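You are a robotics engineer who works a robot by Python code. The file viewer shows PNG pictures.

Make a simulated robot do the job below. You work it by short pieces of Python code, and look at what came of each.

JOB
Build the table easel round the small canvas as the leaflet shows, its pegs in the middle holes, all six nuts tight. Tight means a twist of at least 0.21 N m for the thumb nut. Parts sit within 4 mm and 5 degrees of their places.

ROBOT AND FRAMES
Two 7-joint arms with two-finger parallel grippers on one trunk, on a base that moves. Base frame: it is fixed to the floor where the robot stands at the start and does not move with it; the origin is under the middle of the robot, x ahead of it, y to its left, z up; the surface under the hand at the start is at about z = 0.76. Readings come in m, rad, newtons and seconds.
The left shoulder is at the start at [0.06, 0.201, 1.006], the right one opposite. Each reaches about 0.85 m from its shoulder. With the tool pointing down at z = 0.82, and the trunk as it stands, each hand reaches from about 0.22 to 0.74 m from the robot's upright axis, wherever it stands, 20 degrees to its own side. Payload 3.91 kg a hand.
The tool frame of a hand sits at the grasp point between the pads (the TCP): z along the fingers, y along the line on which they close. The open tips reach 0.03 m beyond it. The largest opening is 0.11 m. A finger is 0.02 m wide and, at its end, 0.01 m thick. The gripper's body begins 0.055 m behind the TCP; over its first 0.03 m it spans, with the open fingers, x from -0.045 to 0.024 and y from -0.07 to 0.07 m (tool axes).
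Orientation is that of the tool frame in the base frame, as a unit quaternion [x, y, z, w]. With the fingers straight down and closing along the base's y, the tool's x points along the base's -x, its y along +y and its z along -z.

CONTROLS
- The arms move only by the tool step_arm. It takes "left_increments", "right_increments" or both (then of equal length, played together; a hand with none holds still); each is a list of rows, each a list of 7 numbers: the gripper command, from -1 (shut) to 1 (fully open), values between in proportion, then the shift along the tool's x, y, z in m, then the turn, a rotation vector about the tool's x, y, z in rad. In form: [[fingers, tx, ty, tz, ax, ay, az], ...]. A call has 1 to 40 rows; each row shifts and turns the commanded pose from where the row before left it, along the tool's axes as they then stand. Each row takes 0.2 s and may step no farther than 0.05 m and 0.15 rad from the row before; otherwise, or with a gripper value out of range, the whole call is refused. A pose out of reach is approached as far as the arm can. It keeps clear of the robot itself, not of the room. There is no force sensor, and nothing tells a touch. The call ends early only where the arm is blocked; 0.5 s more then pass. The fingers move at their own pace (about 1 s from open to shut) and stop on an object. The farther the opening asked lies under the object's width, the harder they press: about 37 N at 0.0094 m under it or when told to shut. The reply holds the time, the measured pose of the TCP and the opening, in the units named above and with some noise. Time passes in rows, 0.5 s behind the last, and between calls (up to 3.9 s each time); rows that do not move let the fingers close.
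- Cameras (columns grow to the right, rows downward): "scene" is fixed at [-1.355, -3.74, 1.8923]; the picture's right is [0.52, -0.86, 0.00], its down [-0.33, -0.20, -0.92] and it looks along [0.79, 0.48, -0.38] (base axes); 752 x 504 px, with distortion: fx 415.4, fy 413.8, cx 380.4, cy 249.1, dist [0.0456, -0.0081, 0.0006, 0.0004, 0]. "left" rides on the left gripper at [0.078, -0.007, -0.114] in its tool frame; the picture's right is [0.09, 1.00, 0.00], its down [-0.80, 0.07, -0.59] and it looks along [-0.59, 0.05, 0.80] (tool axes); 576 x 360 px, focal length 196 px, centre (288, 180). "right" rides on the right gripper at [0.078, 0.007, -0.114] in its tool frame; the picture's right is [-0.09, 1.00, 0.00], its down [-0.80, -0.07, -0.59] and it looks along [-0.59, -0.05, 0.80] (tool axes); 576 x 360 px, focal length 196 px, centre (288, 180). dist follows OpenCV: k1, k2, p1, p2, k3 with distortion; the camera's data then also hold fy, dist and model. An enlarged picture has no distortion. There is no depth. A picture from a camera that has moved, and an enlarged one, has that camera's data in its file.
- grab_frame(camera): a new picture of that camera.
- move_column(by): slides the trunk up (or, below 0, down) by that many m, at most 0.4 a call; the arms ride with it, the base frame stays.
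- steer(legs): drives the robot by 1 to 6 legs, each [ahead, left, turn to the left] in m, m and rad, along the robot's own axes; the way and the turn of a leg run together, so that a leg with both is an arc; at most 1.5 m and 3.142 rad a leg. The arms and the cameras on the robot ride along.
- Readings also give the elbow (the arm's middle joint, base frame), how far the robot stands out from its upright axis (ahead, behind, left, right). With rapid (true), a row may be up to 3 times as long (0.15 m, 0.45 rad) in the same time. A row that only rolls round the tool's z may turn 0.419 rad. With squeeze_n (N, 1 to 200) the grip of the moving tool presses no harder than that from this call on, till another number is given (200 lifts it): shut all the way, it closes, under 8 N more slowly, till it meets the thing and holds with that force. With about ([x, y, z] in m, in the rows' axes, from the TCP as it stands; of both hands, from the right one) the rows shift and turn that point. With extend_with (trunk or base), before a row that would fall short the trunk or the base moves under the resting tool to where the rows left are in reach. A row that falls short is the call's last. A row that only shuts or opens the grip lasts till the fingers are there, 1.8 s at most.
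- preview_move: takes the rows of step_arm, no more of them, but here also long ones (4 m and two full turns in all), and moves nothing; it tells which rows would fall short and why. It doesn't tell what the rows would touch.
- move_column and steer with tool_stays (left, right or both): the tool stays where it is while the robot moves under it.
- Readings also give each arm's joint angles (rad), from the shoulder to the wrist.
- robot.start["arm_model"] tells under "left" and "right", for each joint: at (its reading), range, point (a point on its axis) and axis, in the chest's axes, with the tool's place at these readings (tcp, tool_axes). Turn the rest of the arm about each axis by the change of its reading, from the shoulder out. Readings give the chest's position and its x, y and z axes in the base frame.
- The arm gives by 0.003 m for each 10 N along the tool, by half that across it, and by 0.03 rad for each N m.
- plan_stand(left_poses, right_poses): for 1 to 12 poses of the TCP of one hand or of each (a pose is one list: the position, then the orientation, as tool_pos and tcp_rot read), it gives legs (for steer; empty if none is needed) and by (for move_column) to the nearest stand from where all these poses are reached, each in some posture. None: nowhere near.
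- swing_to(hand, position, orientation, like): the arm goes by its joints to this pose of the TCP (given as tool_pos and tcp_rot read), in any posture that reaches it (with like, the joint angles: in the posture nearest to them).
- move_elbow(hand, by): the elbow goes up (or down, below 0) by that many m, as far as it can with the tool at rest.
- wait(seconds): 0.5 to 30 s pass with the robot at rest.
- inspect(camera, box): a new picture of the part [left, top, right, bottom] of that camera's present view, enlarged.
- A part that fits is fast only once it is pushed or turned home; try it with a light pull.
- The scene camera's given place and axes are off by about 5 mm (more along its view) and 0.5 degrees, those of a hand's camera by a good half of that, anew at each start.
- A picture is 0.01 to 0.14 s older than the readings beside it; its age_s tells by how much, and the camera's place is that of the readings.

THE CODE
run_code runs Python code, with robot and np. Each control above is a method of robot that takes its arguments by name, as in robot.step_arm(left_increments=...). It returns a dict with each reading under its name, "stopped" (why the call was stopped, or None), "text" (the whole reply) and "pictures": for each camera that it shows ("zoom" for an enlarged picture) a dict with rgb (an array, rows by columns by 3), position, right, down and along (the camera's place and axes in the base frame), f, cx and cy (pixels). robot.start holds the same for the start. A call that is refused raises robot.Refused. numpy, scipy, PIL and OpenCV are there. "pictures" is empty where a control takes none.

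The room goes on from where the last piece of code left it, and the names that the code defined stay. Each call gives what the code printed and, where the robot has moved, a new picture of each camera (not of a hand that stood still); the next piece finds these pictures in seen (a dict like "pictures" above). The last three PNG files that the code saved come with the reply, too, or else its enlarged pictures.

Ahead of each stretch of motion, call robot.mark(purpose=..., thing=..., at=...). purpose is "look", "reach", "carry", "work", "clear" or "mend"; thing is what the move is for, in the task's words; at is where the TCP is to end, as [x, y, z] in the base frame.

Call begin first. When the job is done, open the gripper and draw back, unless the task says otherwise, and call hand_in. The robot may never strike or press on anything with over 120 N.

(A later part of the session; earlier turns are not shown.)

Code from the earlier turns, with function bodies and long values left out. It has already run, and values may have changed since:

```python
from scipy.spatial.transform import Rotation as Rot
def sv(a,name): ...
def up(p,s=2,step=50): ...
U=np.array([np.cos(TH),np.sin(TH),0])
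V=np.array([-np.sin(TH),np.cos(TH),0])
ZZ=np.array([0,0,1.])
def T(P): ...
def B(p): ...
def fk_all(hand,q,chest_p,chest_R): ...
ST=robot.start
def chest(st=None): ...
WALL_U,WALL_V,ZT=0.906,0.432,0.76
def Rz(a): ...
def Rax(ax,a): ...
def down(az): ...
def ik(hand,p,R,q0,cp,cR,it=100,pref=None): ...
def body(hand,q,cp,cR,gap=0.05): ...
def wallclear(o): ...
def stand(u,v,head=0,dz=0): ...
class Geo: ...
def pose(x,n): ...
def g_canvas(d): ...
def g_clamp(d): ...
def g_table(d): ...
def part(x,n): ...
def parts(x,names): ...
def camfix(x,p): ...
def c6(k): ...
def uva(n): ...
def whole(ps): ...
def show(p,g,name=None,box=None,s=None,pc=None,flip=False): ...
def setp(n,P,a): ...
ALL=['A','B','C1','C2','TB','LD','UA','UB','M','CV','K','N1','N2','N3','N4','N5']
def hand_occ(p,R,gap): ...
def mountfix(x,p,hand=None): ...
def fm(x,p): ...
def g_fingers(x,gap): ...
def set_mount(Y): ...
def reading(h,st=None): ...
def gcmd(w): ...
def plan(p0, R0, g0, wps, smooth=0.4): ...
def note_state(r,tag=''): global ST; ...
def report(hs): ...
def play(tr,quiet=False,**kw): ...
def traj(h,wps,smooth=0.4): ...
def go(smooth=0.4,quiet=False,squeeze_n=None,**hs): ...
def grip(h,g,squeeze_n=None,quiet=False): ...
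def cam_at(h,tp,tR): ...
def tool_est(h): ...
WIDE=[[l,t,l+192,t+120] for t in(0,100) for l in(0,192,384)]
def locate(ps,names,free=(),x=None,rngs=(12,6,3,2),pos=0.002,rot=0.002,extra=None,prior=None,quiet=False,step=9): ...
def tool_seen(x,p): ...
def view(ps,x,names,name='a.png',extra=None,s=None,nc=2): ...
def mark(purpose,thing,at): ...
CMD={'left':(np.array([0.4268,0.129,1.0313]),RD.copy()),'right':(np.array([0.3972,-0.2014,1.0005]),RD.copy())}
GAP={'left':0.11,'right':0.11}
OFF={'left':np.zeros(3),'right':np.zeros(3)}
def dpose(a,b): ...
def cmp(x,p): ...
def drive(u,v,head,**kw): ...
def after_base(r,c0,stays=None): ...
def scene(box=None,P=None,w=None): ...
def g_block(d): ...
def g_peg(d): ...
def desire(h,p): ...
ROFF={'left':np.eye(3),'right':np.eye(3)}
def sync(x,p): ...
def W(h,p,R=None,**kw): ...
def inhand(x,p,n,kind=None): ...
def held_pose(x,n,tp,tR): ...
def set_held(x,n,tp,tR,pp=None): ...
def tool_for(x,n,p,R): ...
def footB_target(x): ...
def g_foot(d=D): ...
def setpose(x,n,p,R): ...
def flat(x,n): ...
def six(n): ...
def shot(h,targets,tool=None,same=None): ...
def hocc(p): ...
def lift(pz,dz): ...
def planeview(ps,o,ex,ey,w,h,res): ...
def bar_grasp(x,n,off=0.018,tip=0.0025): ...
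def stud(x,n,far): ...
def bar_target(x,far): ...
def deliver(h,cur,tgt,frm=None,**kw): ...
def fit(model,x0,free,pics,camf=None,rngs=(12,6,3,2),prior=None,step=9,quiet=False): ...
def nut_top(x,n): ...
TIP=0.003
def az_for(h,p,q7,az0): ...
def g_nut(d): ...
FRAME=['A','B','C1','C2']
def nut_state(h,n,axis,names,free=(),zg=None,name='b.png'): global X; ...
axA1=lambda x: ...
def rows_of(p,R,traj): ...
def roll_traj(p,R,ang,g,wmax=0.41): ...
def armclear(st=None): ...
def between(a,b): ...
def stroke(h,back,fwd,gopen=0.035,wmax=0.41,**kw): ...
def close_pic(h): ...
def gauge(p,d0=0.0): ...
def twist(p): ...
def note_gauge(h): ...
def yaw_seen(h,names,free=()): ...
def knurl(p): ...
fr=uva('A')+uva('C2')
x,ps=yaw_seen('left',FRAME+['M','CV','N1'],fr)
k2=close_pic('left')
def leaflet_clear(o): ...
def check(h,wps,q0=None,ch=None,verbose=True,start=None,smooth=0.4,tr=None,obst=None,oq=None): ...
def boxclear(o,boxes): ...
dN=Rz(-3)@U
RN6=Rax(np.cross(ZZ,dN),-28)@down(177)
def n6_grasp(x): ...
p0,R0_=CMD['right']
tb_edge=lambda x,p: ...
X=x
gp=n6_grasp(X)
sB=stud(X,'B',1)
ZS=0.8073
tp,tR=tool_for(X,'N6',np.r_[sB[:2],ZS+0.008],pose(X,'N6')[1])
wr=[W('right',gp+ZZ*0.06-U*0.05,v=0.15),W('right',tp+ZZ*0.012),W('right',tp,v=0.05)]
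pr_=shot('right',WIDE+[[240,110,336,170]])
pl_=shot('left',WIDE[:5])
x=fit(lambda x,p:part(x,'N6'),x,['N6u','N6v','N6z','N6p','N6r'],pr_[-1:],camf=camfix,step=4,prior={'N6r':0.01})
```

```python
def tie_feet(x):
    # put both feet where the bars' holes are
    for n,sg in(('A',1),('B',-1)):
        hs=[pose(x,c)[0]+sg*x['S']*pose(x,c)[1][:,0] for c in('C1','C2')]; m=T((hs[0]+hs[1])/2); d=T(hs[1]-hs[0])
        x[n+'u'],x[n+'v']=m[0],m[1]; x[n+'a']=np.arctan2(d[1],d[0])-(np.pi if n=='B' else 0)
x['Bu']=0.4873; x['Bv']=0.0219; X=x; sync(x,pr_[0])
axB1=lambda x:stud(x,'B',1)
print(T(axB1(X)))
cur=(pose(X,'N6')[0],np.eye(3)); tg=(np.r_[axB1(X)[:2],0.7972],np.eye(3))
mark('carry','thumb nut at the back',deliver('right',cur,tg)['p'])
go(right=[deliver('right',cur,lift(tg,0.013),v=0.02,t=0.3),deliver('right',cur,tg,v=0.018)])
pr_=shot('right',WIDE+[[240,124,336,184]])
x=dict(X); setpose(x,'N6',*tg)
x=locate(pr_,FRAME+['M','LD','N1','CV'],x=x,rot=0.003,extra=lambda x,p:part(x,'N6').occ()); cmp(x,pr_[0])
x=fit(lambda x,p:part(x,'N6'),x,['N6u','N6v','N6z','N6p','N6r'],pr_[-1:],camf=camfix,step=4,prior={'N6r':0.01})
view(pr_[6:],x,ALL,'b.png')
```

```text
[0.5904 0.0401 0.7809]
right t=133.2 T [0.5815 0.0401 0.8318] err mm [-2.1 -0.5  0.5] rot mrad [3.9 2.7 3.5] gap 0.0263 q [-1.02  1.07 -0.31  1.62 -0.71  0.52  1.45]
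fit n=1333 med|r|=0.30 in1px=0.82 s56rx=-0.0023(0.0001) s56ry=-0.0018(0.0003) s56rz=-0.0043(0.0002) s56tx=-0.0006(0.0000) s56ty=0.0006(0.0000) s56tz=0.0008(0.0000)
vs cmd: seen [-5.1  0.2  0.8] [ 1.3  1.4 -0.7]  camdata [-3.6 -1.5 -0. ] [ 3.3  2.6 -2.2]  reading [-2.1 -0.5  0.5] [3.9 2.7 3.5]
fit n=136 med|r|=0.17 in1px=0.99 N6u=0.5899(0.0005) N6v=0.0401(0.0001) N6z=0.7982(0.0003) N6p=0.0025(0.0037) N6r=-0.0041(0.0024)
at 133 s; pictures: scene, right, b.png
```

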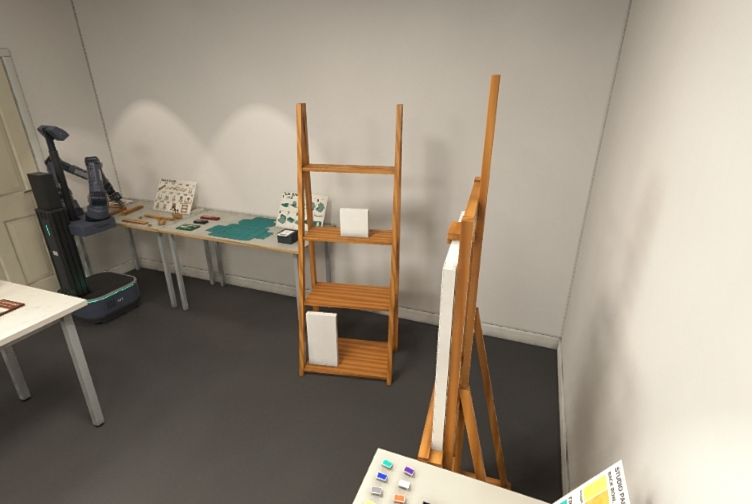

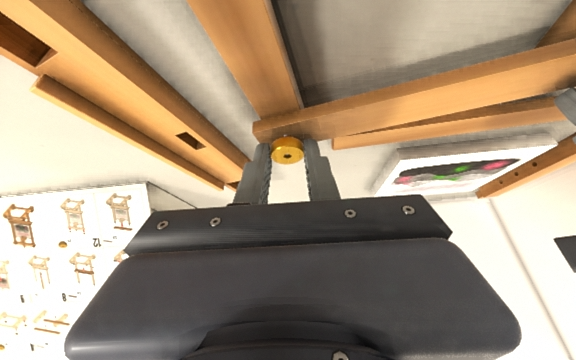

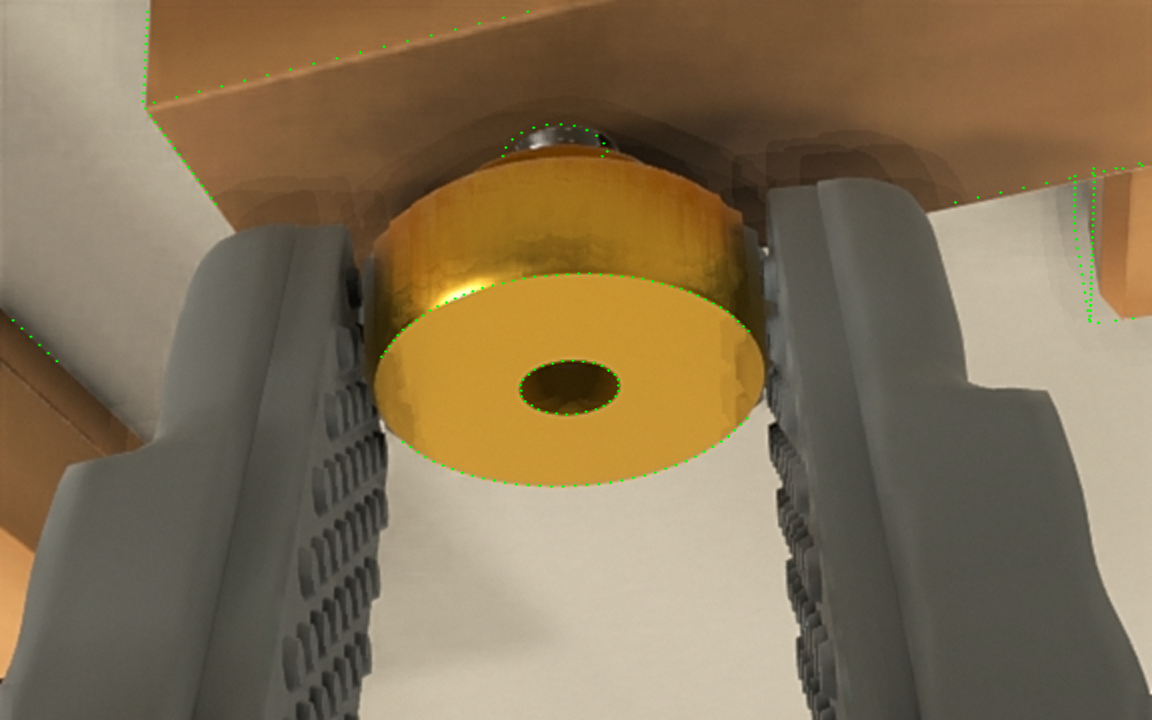

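```python
X=x; sync(x,pr_[0]); ROFF['right']=np.eye(3); OFF['right']=B([-0.0047,0.0002,0.0])
c=np.r_[axB1(X)[:2],0.8295]
tr1=traj('right',[dict(g=0.036,gnow=1,t=0.5),W('right',c,down(200))])
qs=check('right',None,tr=tr1)
def sim_roll(h,p,R,q,ang,show=True):
    o='left' if h=='right' else 'right'; bo=body(o,ST[o+'_joint angles'],*chest(),GAP[o]); a=0
    for k in range(int(abs(ang)/0.4+0.5)):
        a+=np.sign(ang)*0.4; q,e=ik(h,p,R@Rot.from_rotvec([0,0,a]).as_matrix(),q,*chest()); b=body(h,q,*chest(),0.036)
        if show and k%2: print('%.1f'%a,q.round(2),T(fk_all(h,q,*chest())[2][3]).round(3),'other %.3f %s'%between(b,bo),'wall %.3f'%wallclear(b)[0],'leaf %.3f'%leaflet_clear(b)[0])
    return q
sim_roll('right',*tr1[-1][:2],qs[-1],-4.0); sim_roll('right',*tr1[-1][:2],qs[-1],3.2)
```

```text
right rows 10 ik err 0.0000 wall 0.251 wrist/back leaflet 0.212 hous other arm 0.078 wrist-wrist obst 9.000  q end [-0.56  1.14  0.16  1.25 -0.5   1.04  0.59]
   every row is in reach
-0.8 [-0.47  1.16  0.32  1.25 -0.66  1.09 -0.12] [ 0.453 -0.197  1.18 ] other 0.080 wrist-wrist wall 0.249 leaf 0.211
-1.6 [-0.39  1.19  0.47  1.25 -0.81  1.14 -0.85] [ 0.467 -0.213  1.164] other 0.081 wrist-wrist wall 0.249 leaf 0.186
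-2.4 [-0.32  1.23  0.6   1.25 -0.93  1.2  -1.59] [ 0.478 -0.227  1.147] other 0.082 wrist-wrist wall 0.209 leaf 0.197
-3.2 [-0.27  1.27  0.72  1.25 -1.04  1.26 -2.35] [ 0.487 -0.237  1.129] other 0.083 wrist-wrist wall 0.210 leaf 0.213
-4.0 [-0.07  1.44  1.1   1.28 -1.39  1.5  -2.98] [ 0.509 -0.275  1.056] other 0.079 cam-hous wall 0.241 leaf 0.194
0.8 [-0.65  1.13 -0.01  1.25 -0.32  1.    1.29] [ 0.42  -0.156  1.204] other 0.076 wrist-wrist wall 0.252 leaf 0.221
1.6 [-0.75  1.14 -0.18  1.25 -0.13  0.98  1.98] [ 0.402 -0.132  1.209] other 0.049 cam-flange wall 0.250 leaf 0.237
2.4 [-0.85  1.17 -0.36  1.25  0.07  0.97  2.66] [ 0.383 -0.107  1.21 ] other 0.062 cam-hous wall 0.249 leaf 0.210
3.2 [-1.19  1.47 -1.12  1.25  0.95  1.21  2.98] [0.305 0.002 1.144] other 0.072 wrist-wrist wall 0.207 leaf 0.211
at 133 s; pictures: scene
```

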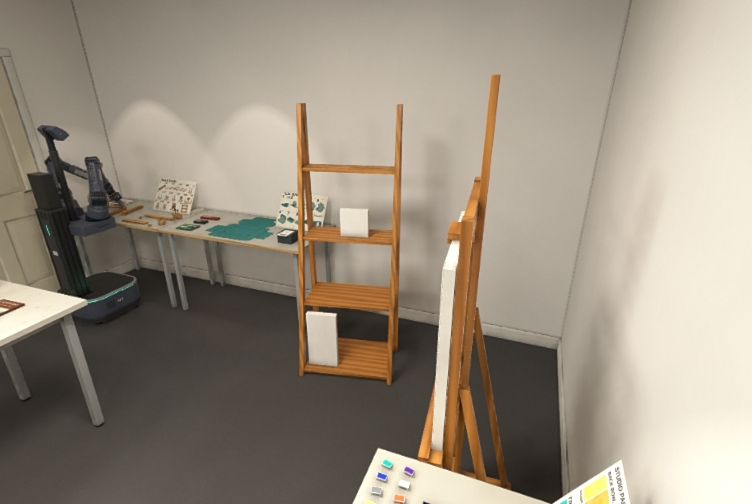

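```python
p,R,_=tr1[-1]; tr2=roll_traj(p,R,-3.35,0.036); R2=tr2[-1][1]
print(robot.preview_move(right_increments=rows_of(*CMD['right'],tr1+tr2+roll_traj(p,R2,5.5,0.0)))['text'])
mark('work','thumb nut on the far right stud',c)
play({'right':tr1+tr2})
pr_=shot('right',WIDE+[[240,124,336,184]])
x=dict(X); setpose(x,'N6',np.r_[axB1(X)[:2],0.7968],np.eye(3))
x=locate(pr_,FRAME+['M','LD','N1','CV'],x=x,rot=0.003,extra=lambda x,p:part(x,'N6').occ()); cmp(x,pr_[0])
x=fit(lambda x,p:part(x,'N6'),x,['N6u','N6v','N6z'],pr_[-1:],camf=camfix,step=4)
GA=[]; y=note_gauge('right'); view(pr_[6:],x,ALL,'b.png')
```

```text
every row is in reach
right t=138.2 T [0.5936 0.0424 0.8301] err mm [-1.5  2.5  0.6] rot mrad [3.9 0.7 3.1] gap 0.0364 q [-0.26  1.26  0.72  1.27 -1.04  1.26 -2.49]
fit n=959 med|r|=0.63 in1px=0.69 s57rx=-0.0031(0.0005) s57ry=0.0044(0.0004) s57rz=-0.0046(0.0001) s57tx=0.0021(0.0001) s57ty=0.0009(0.0001) s57tz=0.0001(0.0000)
vs cmd: seen [-3.1  0.7  0.6] [ 1.7  5.6 -1.5]  camdata [-2.7 -0.9  0.1] [ 2.8 -0.6  1.7]  reading [-1.5  2.5  0.6] [3.9 0.7 3.1]
fit n=181 med|r|=0.26 in1px=0.98 N6u=0.5908(0.0001) N6v=0.0399(0.0000) N6z=0.7971(0.0001)
   nut top in tool mm [-1.4  0.1 19.7] STUD TIP -2.70 mm twist mrad -1.7
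at 138 s; pictures: scene, right, a.png, b.png
```

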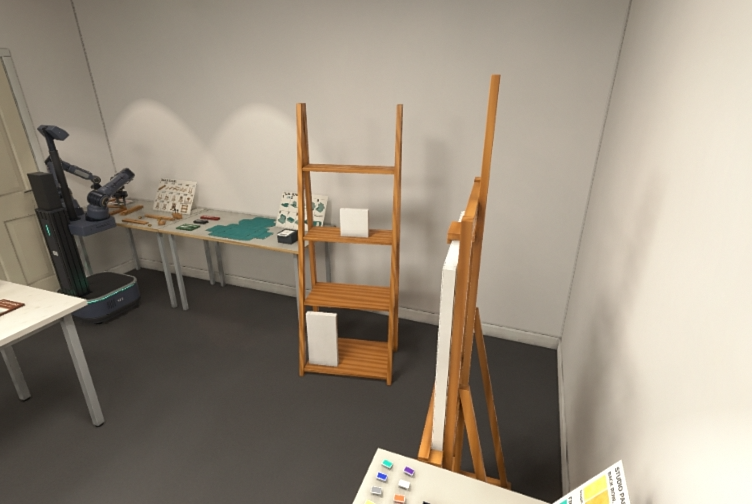

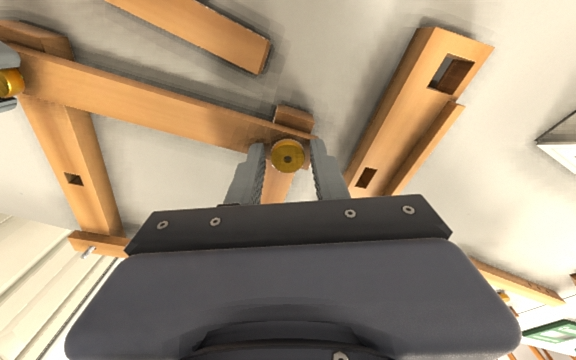

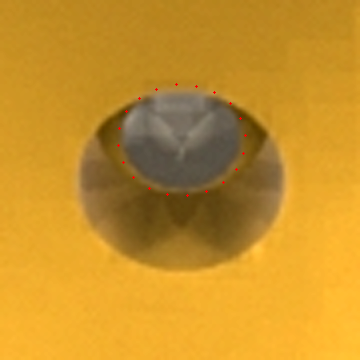

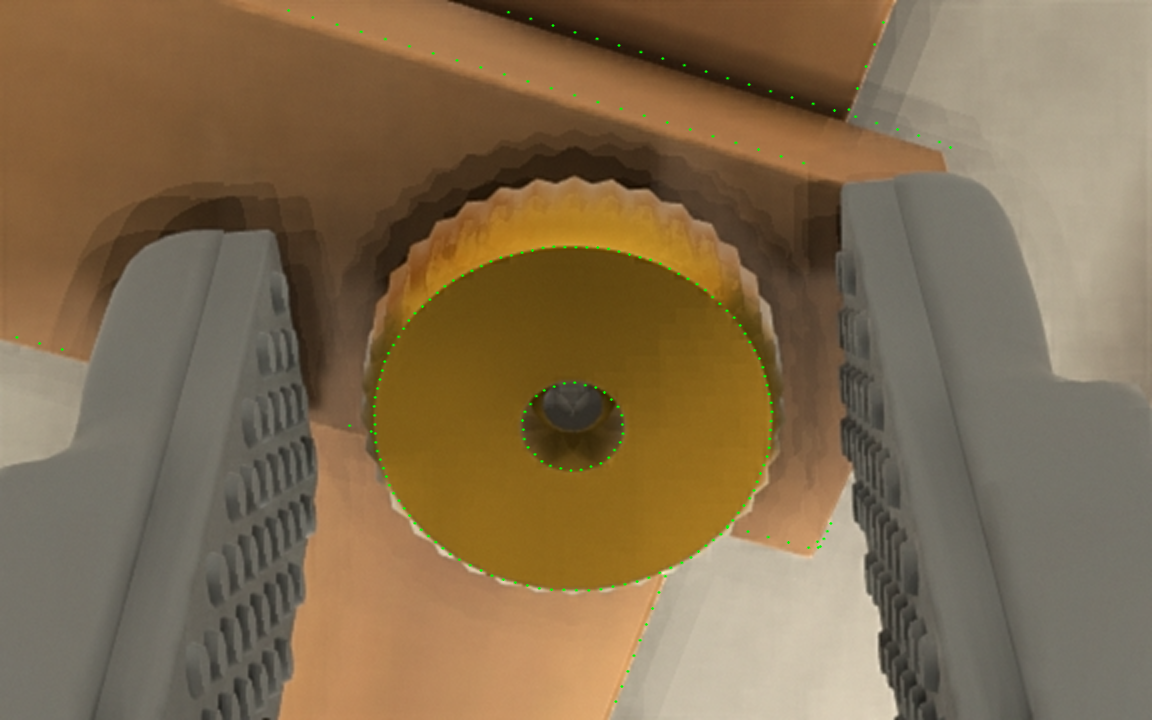

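```python
p,R=CMD['right']; p=p+R[:,0]*(-0.0012)+R[:,1]*0.0001
mark('work','thumb nut on the far right stud',p)
p2=p-ZZ*0.0022
play({'right':[(p,R,0.036),(p,R,0.0),(p2,R,0.0)]+roll_traj(p2,R,5.5,0.0)}); y=note_gauge('right')
for k in range(3):
    stroke('right',5.5,5.5); y=note_gauge('right')
    if k==0 and y['d']<-0.0016: break
report(['left'])
```

```text
right t=142.6 T [0.5916 0.0392 0.8285] err mm [-2.6  0.1  1.2] rot mrad [-2.2  3.3 -2.1] gap 0.0268 q [-0.83  1.15 -0.31  1.27  0.01  0.96  2.45]
   nut top in tool mm [ 0.6 -0.  18.7] STUD TIP -1.90 mm twist mrad 3.8
right t=150.6 T [0.5925 0.0406 0.8275] err mm [-1.7  1.4  0.2] rot mrad [ 2.8 -0.6 -0.7] gap 0.0268 q [-0.82  1.15 -0.3   1.27  0.    0.96  2.45]
   elbow [ 0.3858 -0.1181  1.2123] clear ((np.float64(0.019450585296196525), 'elbow/left'), (0.051615411670950885, 'hous-cam'))
   nut top in tool mm [ 0.1 -0.  18.5] STUD TIP -1.15 mm twist mrad 1.9
right t=158.6 T [0.5921 0.0409 0.8272] err mm [-2.   1.7 -0.1] rot mrad [ 0.5 -4.4 -6.4] gap 0.0268 q [-0.82  1.15 -0.28  1.27 -0.02  0.95  2.47]
   elbow [ 0.3864 -0.1198  1.2101] clear ((np.float64(0.01962595406783956), 'elbow/left'), (0.05113053750702196, 'hous-cam'))
   nut top in tool mm [ 0.5 -0.  18.2] STUD TIP -0.25 mm twist mrad 4.2
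right t=166.8 T [0.5922 0.0404 0.8274] err mm [-1.9  1.2  0.1] rot mrad [ 2.8 -0.6 -4.9] gap 0.0267 q [-0.82  1.15 -0.29  1.27 -0.01  0.96  2.46]
   elbow [ 0.3842 -0.1163  1.2122] clear ((np.float64(0.019557084321614286), 'elbow/left'), (0.051988898512133556, 'hous-cam'))
   nut top in tool mm [-0.5 -0.  20. ] STUD TIP 0.60 mm twist mrad 4.8
left t=166.8 T [0.5566 0.2366 0.8272] err mm [-0.5  1.  -0.8] rot mrad [-1. -2.  8.] gap 0.0256 q [ 0.74  0.61  0.64  1.85 -0.91  0.93 -1.41]
at 167 s; pictures: scene, right, a.png
```

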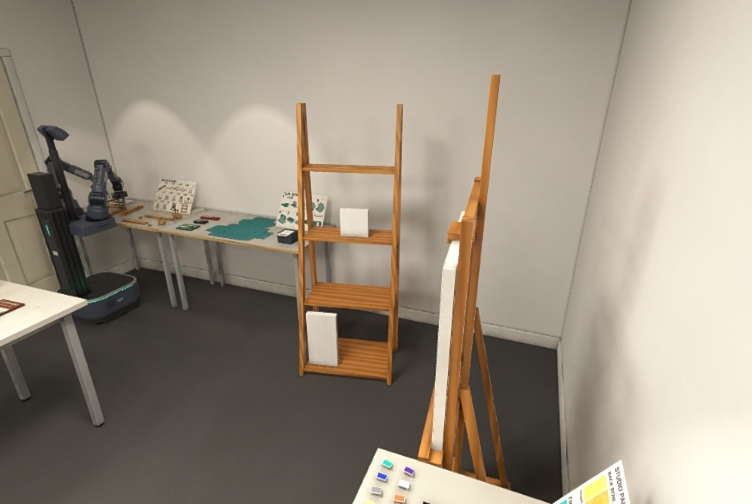

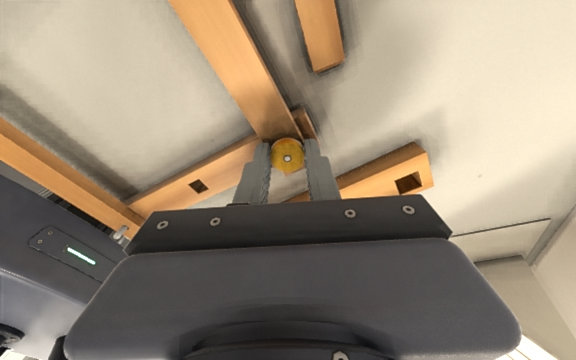

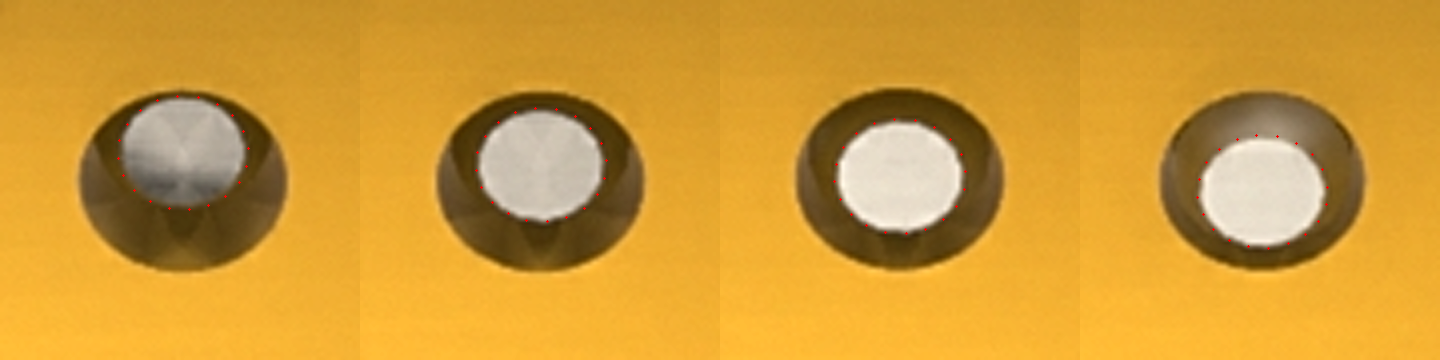

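```python
def last_stroke(h,back,fast,slow):
    p,R=CMD[h]; tr=[(p,R,0.035)]+roll_traj(p,R,-back,0.035); R=tr[-1][1]; tr+=[(p,R,0.0)]
    n=int(np.ceil((fast-0.2)/0.41)); inc=[0.2]+[(fast-0.2)/n]*n+[0.28]; m=int(np.ceil((slow-0.28)/0.16)); inc+=list(np.linspace(1.3,0.7,m)*(slow-0.28)/m)
    tr+=[(p,R@Rot.from_rotvec([0,0,t]).as_matrix(),0.0) for t in np.cumsum(inc)]
    play({h:tr})
mark('work','thumb nut on the far right stud',CMD['right'][0])
last_stroke('right',5.0,3.9,1.1); y=note_gauge('right'); report(['left'])
setpose(X,'N6',np.r_[axB1(X)[:2],0.7927],np.eye(3))
fr=uva('B')+uva('C2')
x,ps=yaw_seen('right',FRAME+['M','LD','N6'],fr); k0=close_pic('right'); print(knurl(k0))
```

```text
right t=175.4 T [0.5921 0.0397 0.8271] err mm [-2.1  0.5 -0.2] rot mrad [ 7.2 -0.1  9.2] gap 0.0252 q [-0.81  1.14 -0.28  1.28 -0.02  0.95  2.45]
   nut top in tool mm [-0.8 -0.  20. ] STUD TIP 1.25 mm twist mrad -7.5
left t=175.4 T [0.557  0.2358 0.8272] err mm [-0.1  0.3 -0.8] rot mrad [-3.8 -1.3  3.8] gap 0.0256 q [ 0.74  0.61  0.64  1.85 -0.91  0.93 -1.41]
   seen twist -14.5 mrad raw -7.5 pos [-4.1 -0.6 -1.3] {'Bu': 0.4868, 'Bv': 0.0209, 'Ba': -2.9755, 'C2u': 0.573, 'C2v': 0.1364, 'C2a': 1.7386}
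(np.int64(35), np.float64(1.7800034511069367), np.float64(10677.567387546298))
at 175 s; pictures: scene, a.png
```

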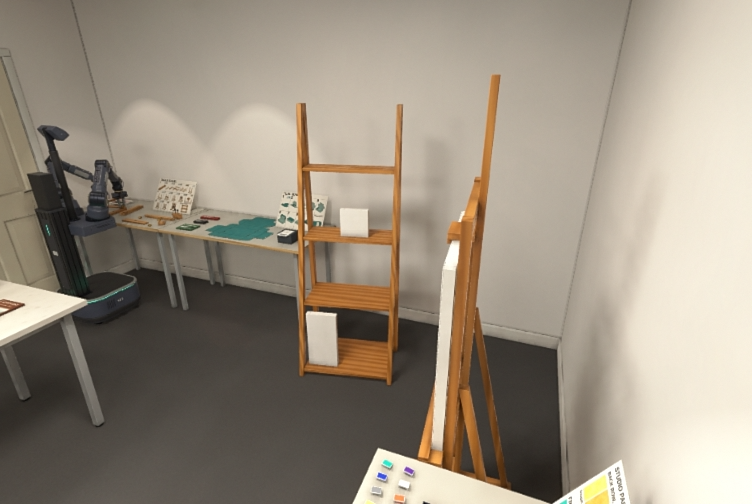

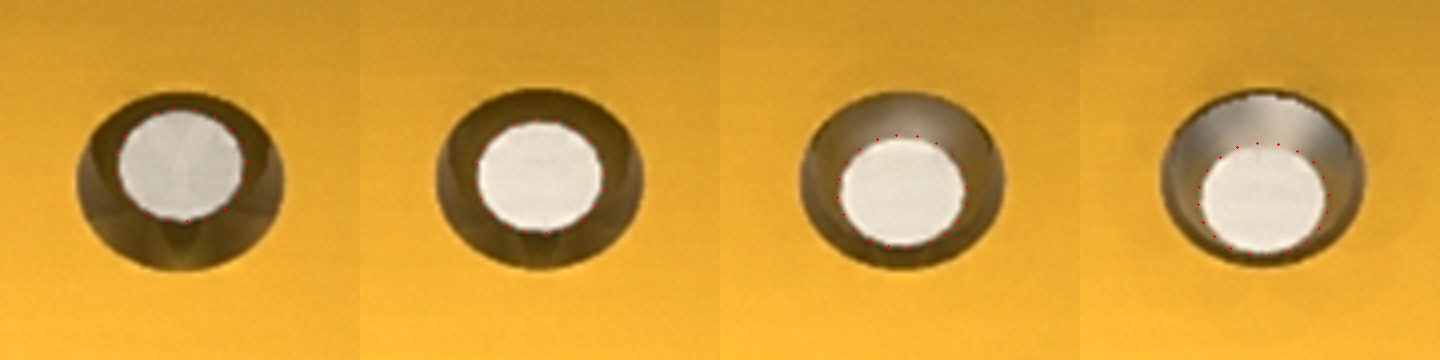

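```python
mark('clear','thumb nut on the far right stud',CMD['right'][0]+ZZ*0.05)
grip('right',0.04)
x,ps=yaw_seen('right',FRAME+['M','LD','N6'],fr); note_gauge('right'); X=x; sync(x,ps[0])
pl_=shot('left',WIDE)
X=locate(ps+pl_,FRAME+['M','LD','CV','N6'],uva('A')+uva('B')+uva('C1')+uva('C2')+['N6u','N6v'],rot=0.004,prior={k:0.002 for k in('Au','Bu','C1v','C2v')})
def sim_at(h,ch,p,R,q0,oq,rolls):
    o='left' if h=='right' else 'right'; bo=body(o,oq,*ch,0.026); q,e=ik(h,p,R,q0,*ch); print(' start',q.round(2),round(e,4))
    for ang in rolls:
        a=0; qq=q; worst=(9,'')
        for k in range(int(abs(ang)/0.2+0.5)):
            a+=np.sign(ang)*0.2; qq,e=ik(h,p,R@Rot.from_rotvec([0,0,a]).as_matrix(),qq,*ch); worst=min(worst,between(body(h,qq,*ch,0.036),bo))
        print('  roll',ang,qq.round(2),T(fk_all(h,qq,*ch)[2][3]).round(3),'other %.3f %s'%worst)
for bu,bv in[(0.05,-0.077),(0.03,-0.077),(0.04,-0.04)]:
    ch=stand(bu,bv,-1.1); ql,e=ik('left',*CMD['left'],ST['left_joint angles'],*ch); print((bu,bv),'left',ql.round(2),wallclear(body('left',ql,*ch,0.03)))
    for n in 'BA':
        sim_at('right',ch,np.r_[stud(X,n,0)[:2],0.828],down(240),[-0.5,0.9,0.4,1.6,-0.7,0.9,0],ql,[-3,3])
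```

```text
right t=176.1 T [0.5924 0.04   0.8273] err mm [-1.7  0.8 -0. ] rot mrad [ 5.5 -1.2 -2.1] gap 0.0399 q [-0.81  1.14 -0.28  1.27 -0.02  0.95  2.46]
   seen twist -0.9 mrad raw 3.2 pos [-3.5 -0.8 -0.5] {'Bu': 0.4867, 'Bv': 0.0218, 'Ba': -2.9753, 'C2u': 0.5728, 'C2v': 0.1372, 'C2a': 1.7388}
   nut top in tool mm [ 0.3 -1.1 20.6] STUD TIP 1.25 mm twist mrad 3.2
fit n=1460 med|r|=0.26 in1px=0.85 s66rx=-0.0042(0.0010) s66ry=0.0009(0.0007) s66rz=0.0020(0.0005) s66tx=0.0013(0.0001) s66ty=0.0000(0.0002) s66tz=-0.0006(0.0001) s68rx=0.0028(0.0010) s68ry=-0.0049(0.0006) s68rz=0.0015(0.0005) s68tx=-0.0011(0.0001) s68ty=-0.0005(0.0003) s68tz=-0.0005(0.0001) Au=0.4530(0.0001) Av=0.2182(0.0002) Aa=0.1703(0.0007) Bu=0.4866(0.0001) Bv=0.0220(0.0002) Ba=-2.9758(0.0008) C1u=0.3659(0.0002) C1v=0.1030(0.0003) C1a=1.7422(0.0020) C2u=0.5727(0.0001) C2v=0.1385(0.0002) C2a=1.7370(0.0005) N6u=0.5895(0.0001) N6v=0.0391(0.0001)
(0.05, -0.077) left [ 0.65  0.77  0.63  1.57 -0.91  1.06 -1.47] (np.float64(0.027081125691638112), 'elbow/left')
 start [-0.57  0.93  0.3   1.82 -0.69  0.82  0.3 ] 0.0
  roll -3 [-0.19  1.13  0.83  1.82 -1.16  1.15 -2.4 ] [ 0.405 -0.279  1.161] other 0.131 cam-wrist
  roll 3 [-1.11  0.95 -0.4   1.82  0.14  0.68  2.63] [ 0.23  -0.118  1.275] other 0.135 cam-upper
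 start [-0.9   1.31  0.37  1.18 -0.6   1.09  0.38] 0.0
  roll -3 [-0.68  1.46  0.83  1.18 -1.08  1.31 -2.41] [ 0.37  -0.1    1.115] other 0.035 wrist-upper
  roll 3 [-1.24  1.29 -0.26  1.18  0.12  1.    2.98] [ 0.214 -0.025  1.2  ] other 0.034 wrist-upper
(0.03, -0.077) left [ 0.62  0.82  0.62  1.48 -0.91  1.1  -1.49] (np.float64(0.03089033600187068), 'elbow/left')
 start [-0.54  0.95  0.3   1.77 -0.69  0.84  0.25] 0.0002
  roll -3 [-0.18  1.14  0.83  1.77 -1.15  1.16 -2.46] [ 0.387 -0.282  1.156] other 0.132 cam-wrist
  roll 3 [-1.06  0.97 -0.4   1.77  0.13  0.71  2.61] [ 0.222 -0.119  1.27 ] other 0.136 cam-wrist
 start [-0.88  1.33  0.37  1.13 -0.6   1.12  0.34] 0.0
  roll -3 [-0.67  1.46  0.82  1.13 -1.07  1.32 -2.47] [ 0.352 -0.102  1.112] other 0.034 wrist-fore
  roll 3 [-1.19  1.31 -0.24  1.13  0.09  1.03  2.97] [ 0.209 -0.027  1.194] other 0.038 wrist-fore
(0.04, -0.04) left [ 0.56  0.81  0.62  1.56 -0.93  1.08 -1.38] (np.float64(0.004432185526176018), 'elbow/left')
 start [-0.49  0.87  0.29  1.89 -0.71  0.79  0.25] 0.0
  roll -3 [-0.1   1.07  0.82  1.89 -1.16  1.12 -2.46] [ 0.389 -0.276  1.169] other 0.131 cam-wrist
  roll 3 [-1.04  0.9  -0.42  1.89  0.11  0.64  2.56] [ 0.23  -0.103  1.283] other 0.135 cam-wrist
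 start [-0.83  1.23  0.36  1.33 -0.61  1.03  0.38] 0.0001
  roll -3 [-0.58  1.4   0.84  1.33 -1.11  1.28 -2.39] [ 0.376 -0.097  1.123] other 0.041 cam-hous
  roll 3 [-1.23  1.22 -0.3   1.33  0.14  0.93  2.91] [ 0.205 -0.004  1.219] other 0.043 wrist-upper
at 176 s; pictures: scene, right, a.png
```

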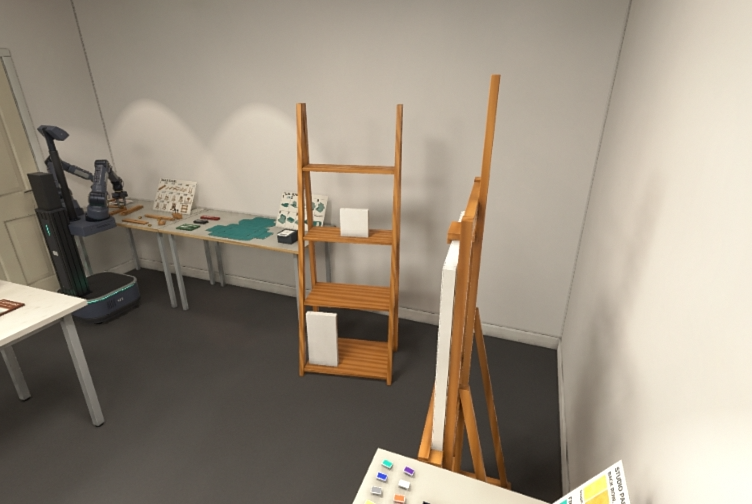

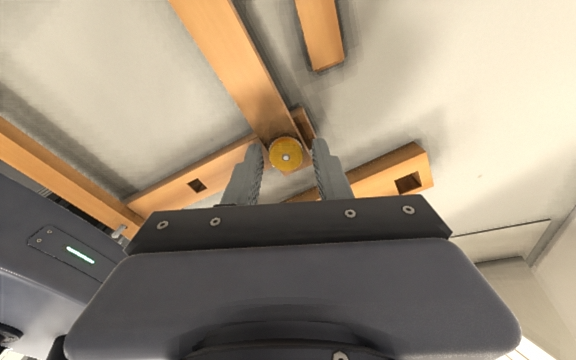

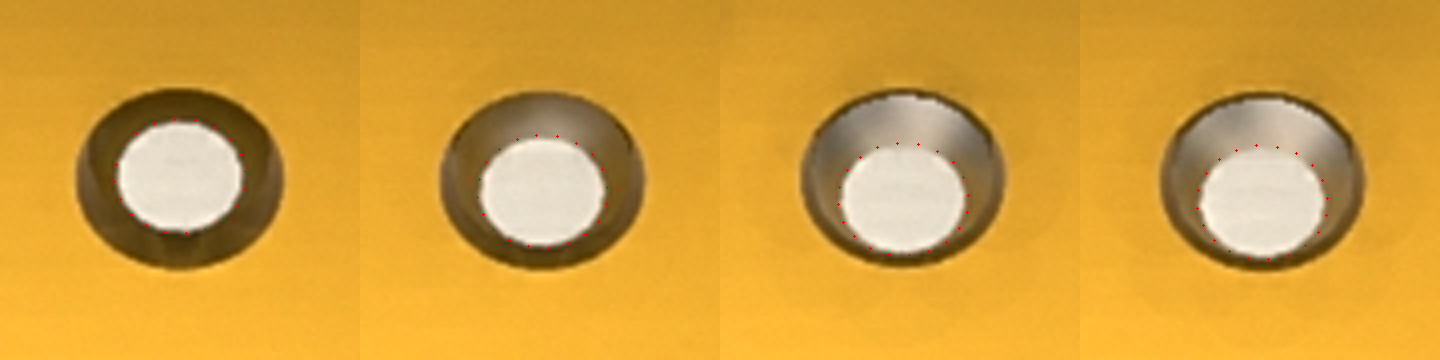

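```python
def swing(h,q,ch,dq3):
    # move along the null space until joint 3 has changed by dq3
    p,R=fk_all(h,q,*ch)[:2]; q=np.array(q,float); tgt=q[2]+dq3
    for k in range(200):
        tp,tR,pts,axs=fk_all(h,q,*ch); J=np.r_[np.cross(axs,tp-pts).T,axs.T]; n=np.linalg.svd(J)[2][-1]; n*=np.sign(n[2]*(tgt-q[2]))
        if abs(tgt-q[2])<0.015: break
        q,e=ik(h,p,R,q+0.03*n,*ch)
    return q
ch=stand(0.05,-0.077,-1.1); ql0,e=ik('left',*CMD['left'],ST['left_joint angles'],*ch)
for d in(-0.3,-0.6,-0.9):
    ql=swing('left',ql0,ch,d); print(d,ql.round(2),T(fk_all('left',ql,*ch)[2][3]).round(3))
    sim_at('right',ch,np.r_[stud(X,'A',0)[:2],0.828],down(240),[-0.5,0.9,0.4,1.6,-0.7,0.9,0],ql,[-3.2,2.4])
```

```text
-0.3 [ 0.46  0.7   0.33  1.57 -0.7   0.95 -1.6 ] [0.312 0.299 1.215]
 start [-0.9   1.31  0.37  1.18 -0.6   1.09  0.38] 0.0
  roll -3.2 [-0.67  1.47  0.86  1.19 -1.1   1.32 -2.6 ] [ 0.372 -0.101  1.111] other 0.038 wrist-upper
  roll 2.4 [-1.17  1.27 -0.12  1.18 -0.04  1.    2.47] [ 0.235 -0.036  1.201] other 0.035 fore-upper
-0.6 [ 0.26  0.68  0.04  1.57 -0.48  0.87 -1.74] [0.321 0.261 1.234]
 start [-0.9   1.31  0.37  1.18 -0.6   1.09  0.38] 0.0
  roll -3.2 [-0.67  1.47  0.86  1.19 -1.1   1.32 -2.6 ] [ 0.372 -0.101  1.111] other 0.040 wrist-fore
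  roll 2.4 [-1.17  1.27 -0.12  1.18 -0.04  1.    2.47] [ 0.235 -0.036  1.201] other 0.022 fore-upper
-0.9 [ 0.05  0.7  -0.27  1.57 -0.23  0.82 -1.92] [0.33  0.219 1.246]
 start [-0.9   1.31  0.37  1.18 -0.6   1.09  0.38] 0.0
  roll -3.2 [-0.67  1.47  0.86  1.19 -1.1   1.32 -2.6 ] [ 0.372 -0.101  1.111] other 0.034 fore-upper
  roll 2.4 [-1.17  1.27 -0.12  1.18 -0.04  1.    2.47] [ 0.235 -0.036  1.201] other 0.007 fore-upper
at 176 s; pictures: none, as the robot has not moved
```

```python
def azof(h): x_=T(CMD[h][1][:,0]); return np.degrees(np.arctan2(x_[1],x_[0]))%360
print(azof('left'),azof('right'))
aL,aR=azof('left'),azof('right')
pL,pR=CMD['left'][0],CMD['right'][0]
mark('clear','far thumb nuts',pL+ZZ*0.06)
go(left=[dict(g=0.039,gnow=1,t=0.5),dict(p=pL+ZZ*0.03,v=0.12),dict(p=pL+ZZ*0.065,R=down(aL+20))],right=[dict(p=pR+ZZ*0.03,v=0.12),dict(p=pR+ZZ*0.065,R=down(aR+35),g=0.039)],squeeze_n=200)
mark('reach','thumb nuts for the near studs',nut_top(X,'N2'))
r=drive(0.06,-0.17,0)
```

```text
74.53272945848094 76.81407404687302
left t=178.4 T [0.5583 0.2377 0.8929] err mm [ 1.1  2.2 -0.1] rot mrad [1.5 1.3 6.2] gap 0.0384 q [ 0.7   0.46  0.64  1.81 -0.74  1.04 -1.18]
right t=178.4 T [0.592  0.0397 0.8922] err mm [-2.2  0.5 -0.1] rot mrad [1.3 1.5 5.3] gap 0.0399 q [-0.77  1.03 -0.16  1.23 -0.15  1.11  1.93]
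base [ 0.0633 -0.1676  0.    ] head 0.16 chest z 1.0051 None
left t=179.9 T [0.4933 0.1523 0.8931] err mm [1.6 0.3 0.4] rot mrad [ 1.2 -1.3  4.2] gap 0.0384 q [ 0.7   0.46  0.64  1.81 -0.74  1.04 -1.18]
right t=179.9 T [ 0.5316 -0.044   0.8929] err mm [-0.8 -0.3  0.9] rot mrad [2.3 3.3 1.3] gap 0.0399 q [-0.77  1.03 -0.16  1.23 -0.15  1.11  1.93]
at 180 s; pictures: scene, right, left
```

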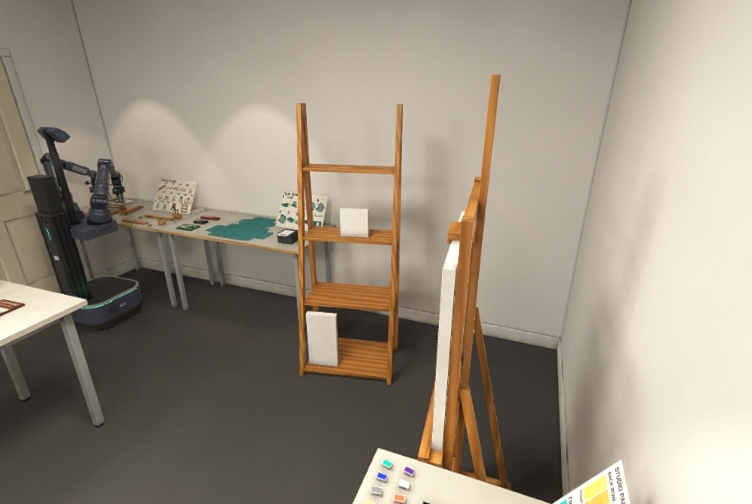

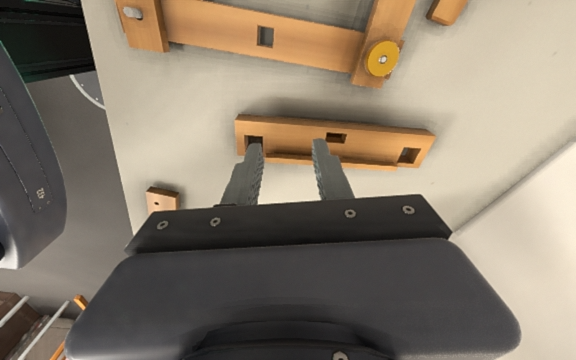

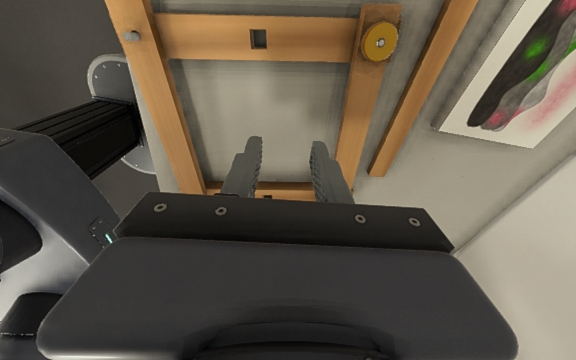

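```python
pl_=shot('left',WIDE); pr_=shot('right',WIDE)
X['N1z']=X['N6z']=0.7927
x=locate(pl_+pr_,FRAME+['M','LD','CV','TB','N1','N6'],uva('A')+uva('B')+uva('C1')+uva('C2')+['N6u','N6v','N1u','N1v','N1z','N6z'],rot=0.004,pos=0.003)
cmp(x,pl_[0]); cmp(x,pr_[0]); X=x; sync(x,pl_[0]); sync(x,pr_[0]); view(pl_,x,ALL,'a.png',nc=3); view(pr_,x,ALL,'b.png',nc=3)
def check2(wl,wr,obst=None,trs=None):
    tr=trs or {'left':traj('left',wl),'right':traj('right',wr)}; n=max(map(len,tr.values())); tr={h:t+[t[-1]]*(n-len(t)) for h,t in tr.items()}
    q={h:np.array(ST[h+'_joint angles']) for h in tr}; w=lf=oth=ob=(9,''); em=0
    for k in range(n):
        b={}
        for h in tr:
            p,R,g=tr[h][k]; q[h],e=ik(h,p,R,q[h],*chest()); em=max(em,e); b[h]=body(h,q[h],*chest(),max(g,0.02)); w=min(w,wallclear(b[h])); lf=min(lf,leaflet_clear(b[h]))
            if obst is not None: ob=min(ob,boxclear(b[h],obst))
        oth=min(oth,between(b['left'],b['right']))
    print('rows',n,'ik %.4f'%em,'wall %.3f %s'%w,'leaflet %.3f %s'%lf,'arms %.3f %s'%oth,'obst %.3f %s'%ob,q['left'].round(2),q['right'].round(2))
    s=int(np.ceil(n/39)); print('  ',robot.preview_move(**{h+'_increments':rows_of(*CMD[h],t[::s]+[t[-1]]) for h,t in tr.items()})['text'])
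ROFF={'left':np.eye(3),'right':np.eye(3)}
gL=pose(X,'N2')[0]+ZZ*(0.03+TIP); gR=pose(X,'N5')[0]+ZZ*(0.03+TIP)
wl=[dict(t=0.4),W('left',gL+ZZ*0.075+V*0.03,down(175)),W('left',gL+ZZ*0.04,down(190),v=0.1)]
wr=[W('right',gR+ZZ*0.085+V*0.03-U*0.01,down(195)),W('right',gR+ZZ*0.04,down(215),v=0.1)]
check2(wl,wr)
```

```text
fit n=1715 med|r|=0.24 in1px=0.95 s69rx=-0.0009(0.0006) s69ry=-0.0003(0.0004) s69rz=-0.0009(0.0003) s69tx=0.0006(0.0001) s69ty=0.0000(0.0002) s69tz=-0.0004(0.0001) s70rx=-0.0033(0.0006) s70ry=-0.0028(0.0006) s70rz=0.0015(0.0003) s70tx=-0.0004(0.0002) s70ty=0.0016(0.0002) s70tz=0.0005(0.0001) Au=0.4527(0.0001) Av=0.2181(0.0001) Aa=0.1701(0.0005) Bu=0.4863(0.0001) Bv=0.0227(0.0001) Ba=-2.9766(0.0005) C1u=0.3657(0.0001) C1v=0.1023(0.0001) C1a=1.7419(0.0007) C2u=0.5730(0.0001) C2v=0.1388(0.0001) C2a=1.7352(0.0006) N6u=0.5893(0.0004) N6v=0.0397(0.0001) N1u=0.5550(0.0004) N1v=0.2357(0.0001) N1z=0.7965(0.0010) N6z=0.7942(0.0009)
vs cmd: seen [-0.4  0.7  0.6] [ 0.3 -1.4  3.3]  camdata [2.6 0.5 1.5] [ 1.6 -2.1  5. ]  reading [1.6 0.3 0.4] [ 1.2 -1.3  4.2]
vs cmd: seen [-3.2  0.4  0.3] [-1.5  1.2  2.8]  camdata [-2.  -0.9 -0.6] [1.3 2.2 3.2]  reading [-0.8 -0.3  0.9] [2.3 3.3 1.3]
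rows 17 ik 0.0002 wall 0.130 elbow/left leaflet 0.041 fing arms 0.061 flange-cam obst 9.000  [-0.54  1.08  0.31  1.46 -0.66  0.99  1.36] [ 0.25  0.88  0.16  1.2  -0.53  1.08 -0.5 ]
   every row is in reach
at 180 s; pictures: scene, a.png, b.png
```

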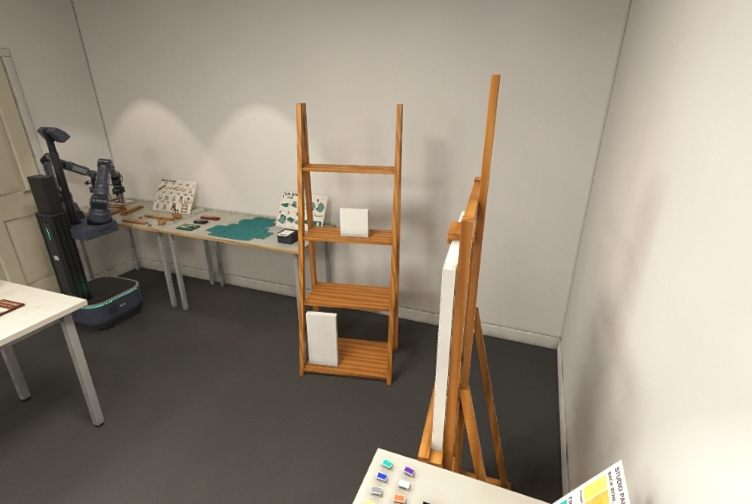

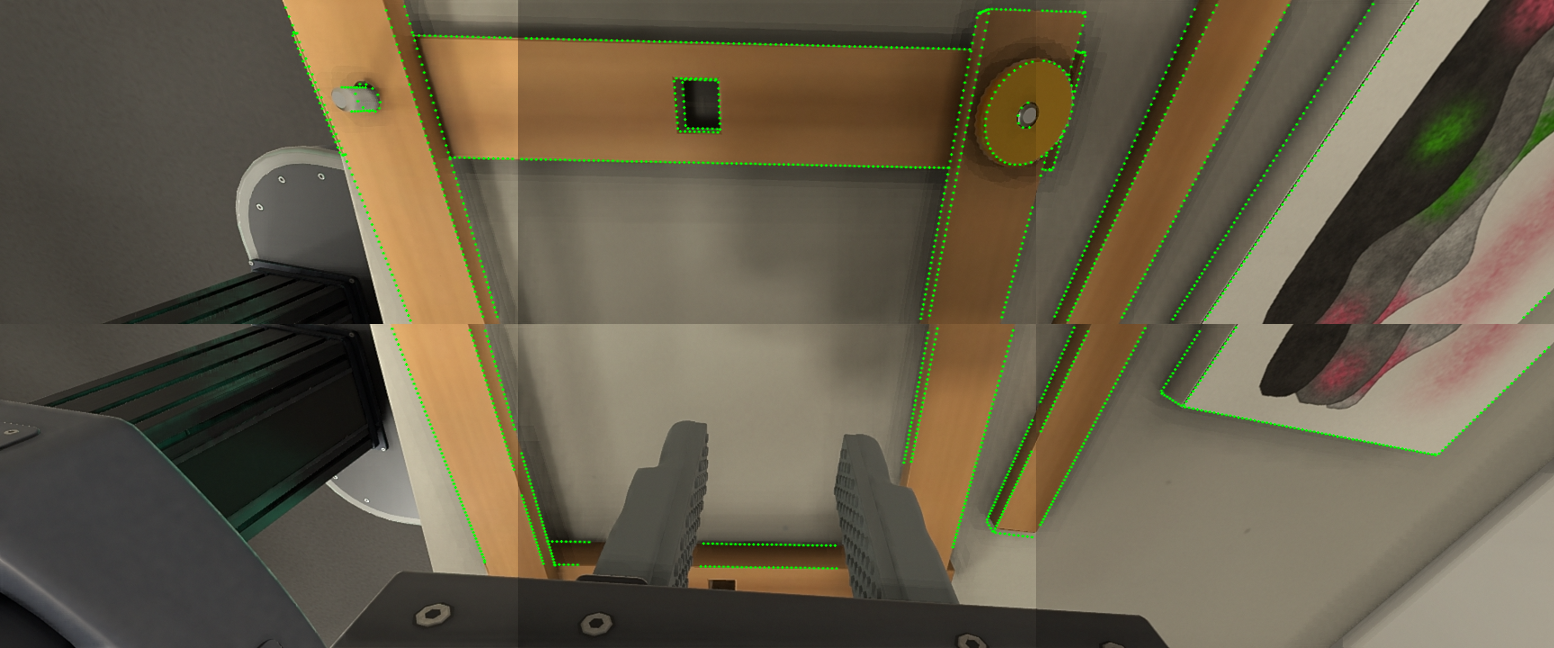

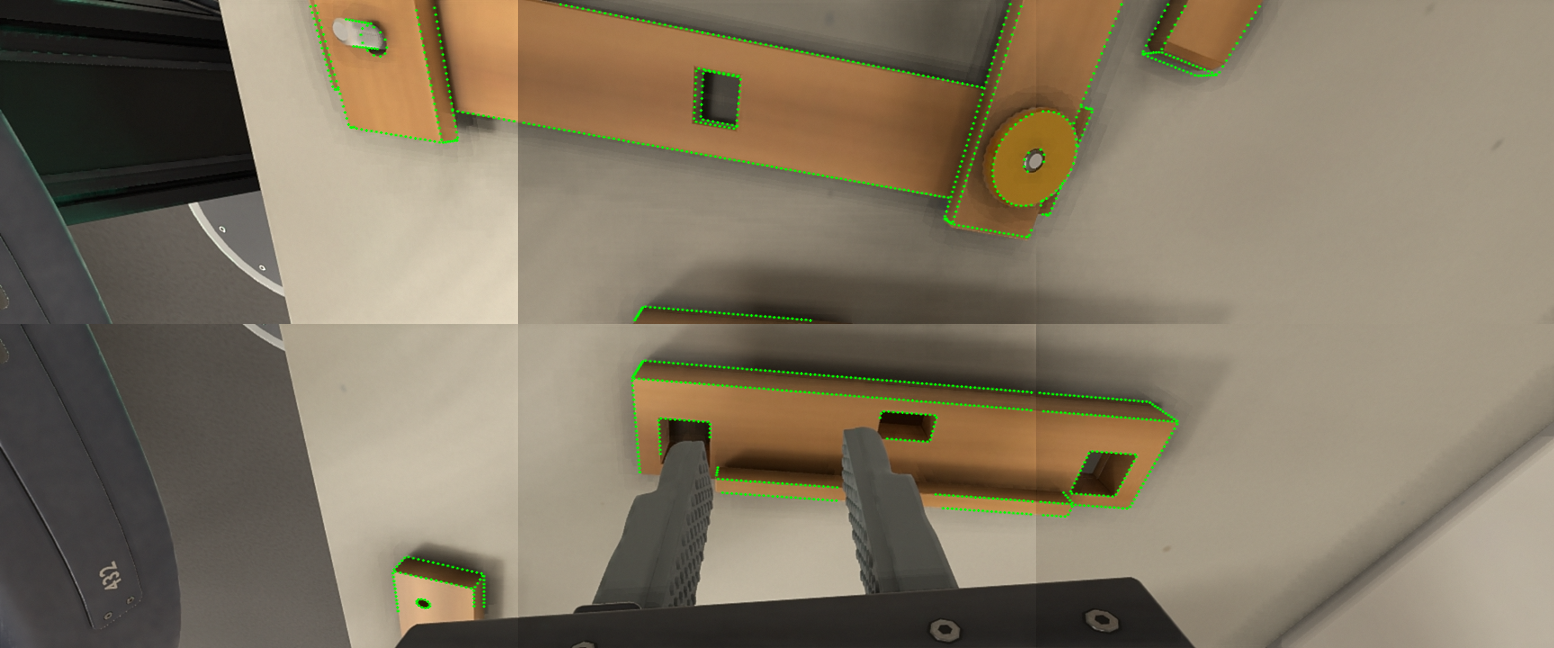

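```python
X['N1z']=X['N6z']=0.7927
mark('reach','thumb nuts for the near studs',gL)
go(left=wl,right=wr)
pl_=shot('left',WIDE+[(nut_top(X,'N2'),96)]); pr_=shot('right',WIDE+[(nut_top(X,'N5'),96)])
x=locate(pl_+pr_,['N2','N5','N3','UB','TB','LD','BL','K'],['N2u','N2v','N5u','N5v'],rot=0.003)
cmp(x,pl_[0]); cmp(x,pr_[0]); view(pl_[:6],x,ALL,'a.png',nc=3); view(pr_[:6],x,ALL+['BL'],'b.png',nc=3); view([pl_[6],pr_[6]],x,ALL,'c.png')
```

```text
left t=184.3 T [ 0.4742 -0.2938  0.8322] err mm [ 2.9  0.9 -0.2] rot mrad [10.  -4.   5.2] gap 0.0384 q [-0.55  1.07  0.29  1.47 -0.64  0.98  1.36]
right t=184.3 T [ 0.6438 -0.4694  0.8312] err mm [-1.8  1.  -1.5] rot mrad [1.5 2.4 1.7] gap 0.0399 q [ 0.24  0.87  0.15  1.21 -0.53  1.07 -0.5 ]
fit n=1145 med|r|=0.22 in1px=0.93 s71rx=-0.0016(0.0003) s71ry=-0.0001(0.0005) s71rz=-0.0002(0.0001) s71tx=0.0013(0.0001) s71ty=0.0012(0.0001) s71tz=-0.0005(0.0001) s72rx=0.0051(0.0004) s72ry=-0.0005(0.0010) s72rz=-0.0001(0.0002) s72tx=0.0005(0.0002) s72ty=-0.0018(0.0001) s72tz=-0.0022(0.0001) N2u=0.4710(0.0000) N2v=-0.2938(0.0001) N5u=0.6417(0.0001) N5v=-0.4701(0.0001)
vs cmd: seen [1.1 1.4 0. ] [ 8.4 -3.9  5. ]  camdata [4.  0.7 1.2] [ 8.8 -4.   4.2]  reading [ 2.9  0.9 -0.2] [10.  -4.   5.2]
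vs cmd: seen [-2.9 -0.9 -1.6] [6.4 0.9 1.6]  camdata [-1.6  0.4 -2.3] [3.1 1.4 2.6]  reading [-1.8  1.  -1.5] [1.5 2.4 1.7]
at 184 s; pictures: scene, right, left, a.png, b.png, c.png
```

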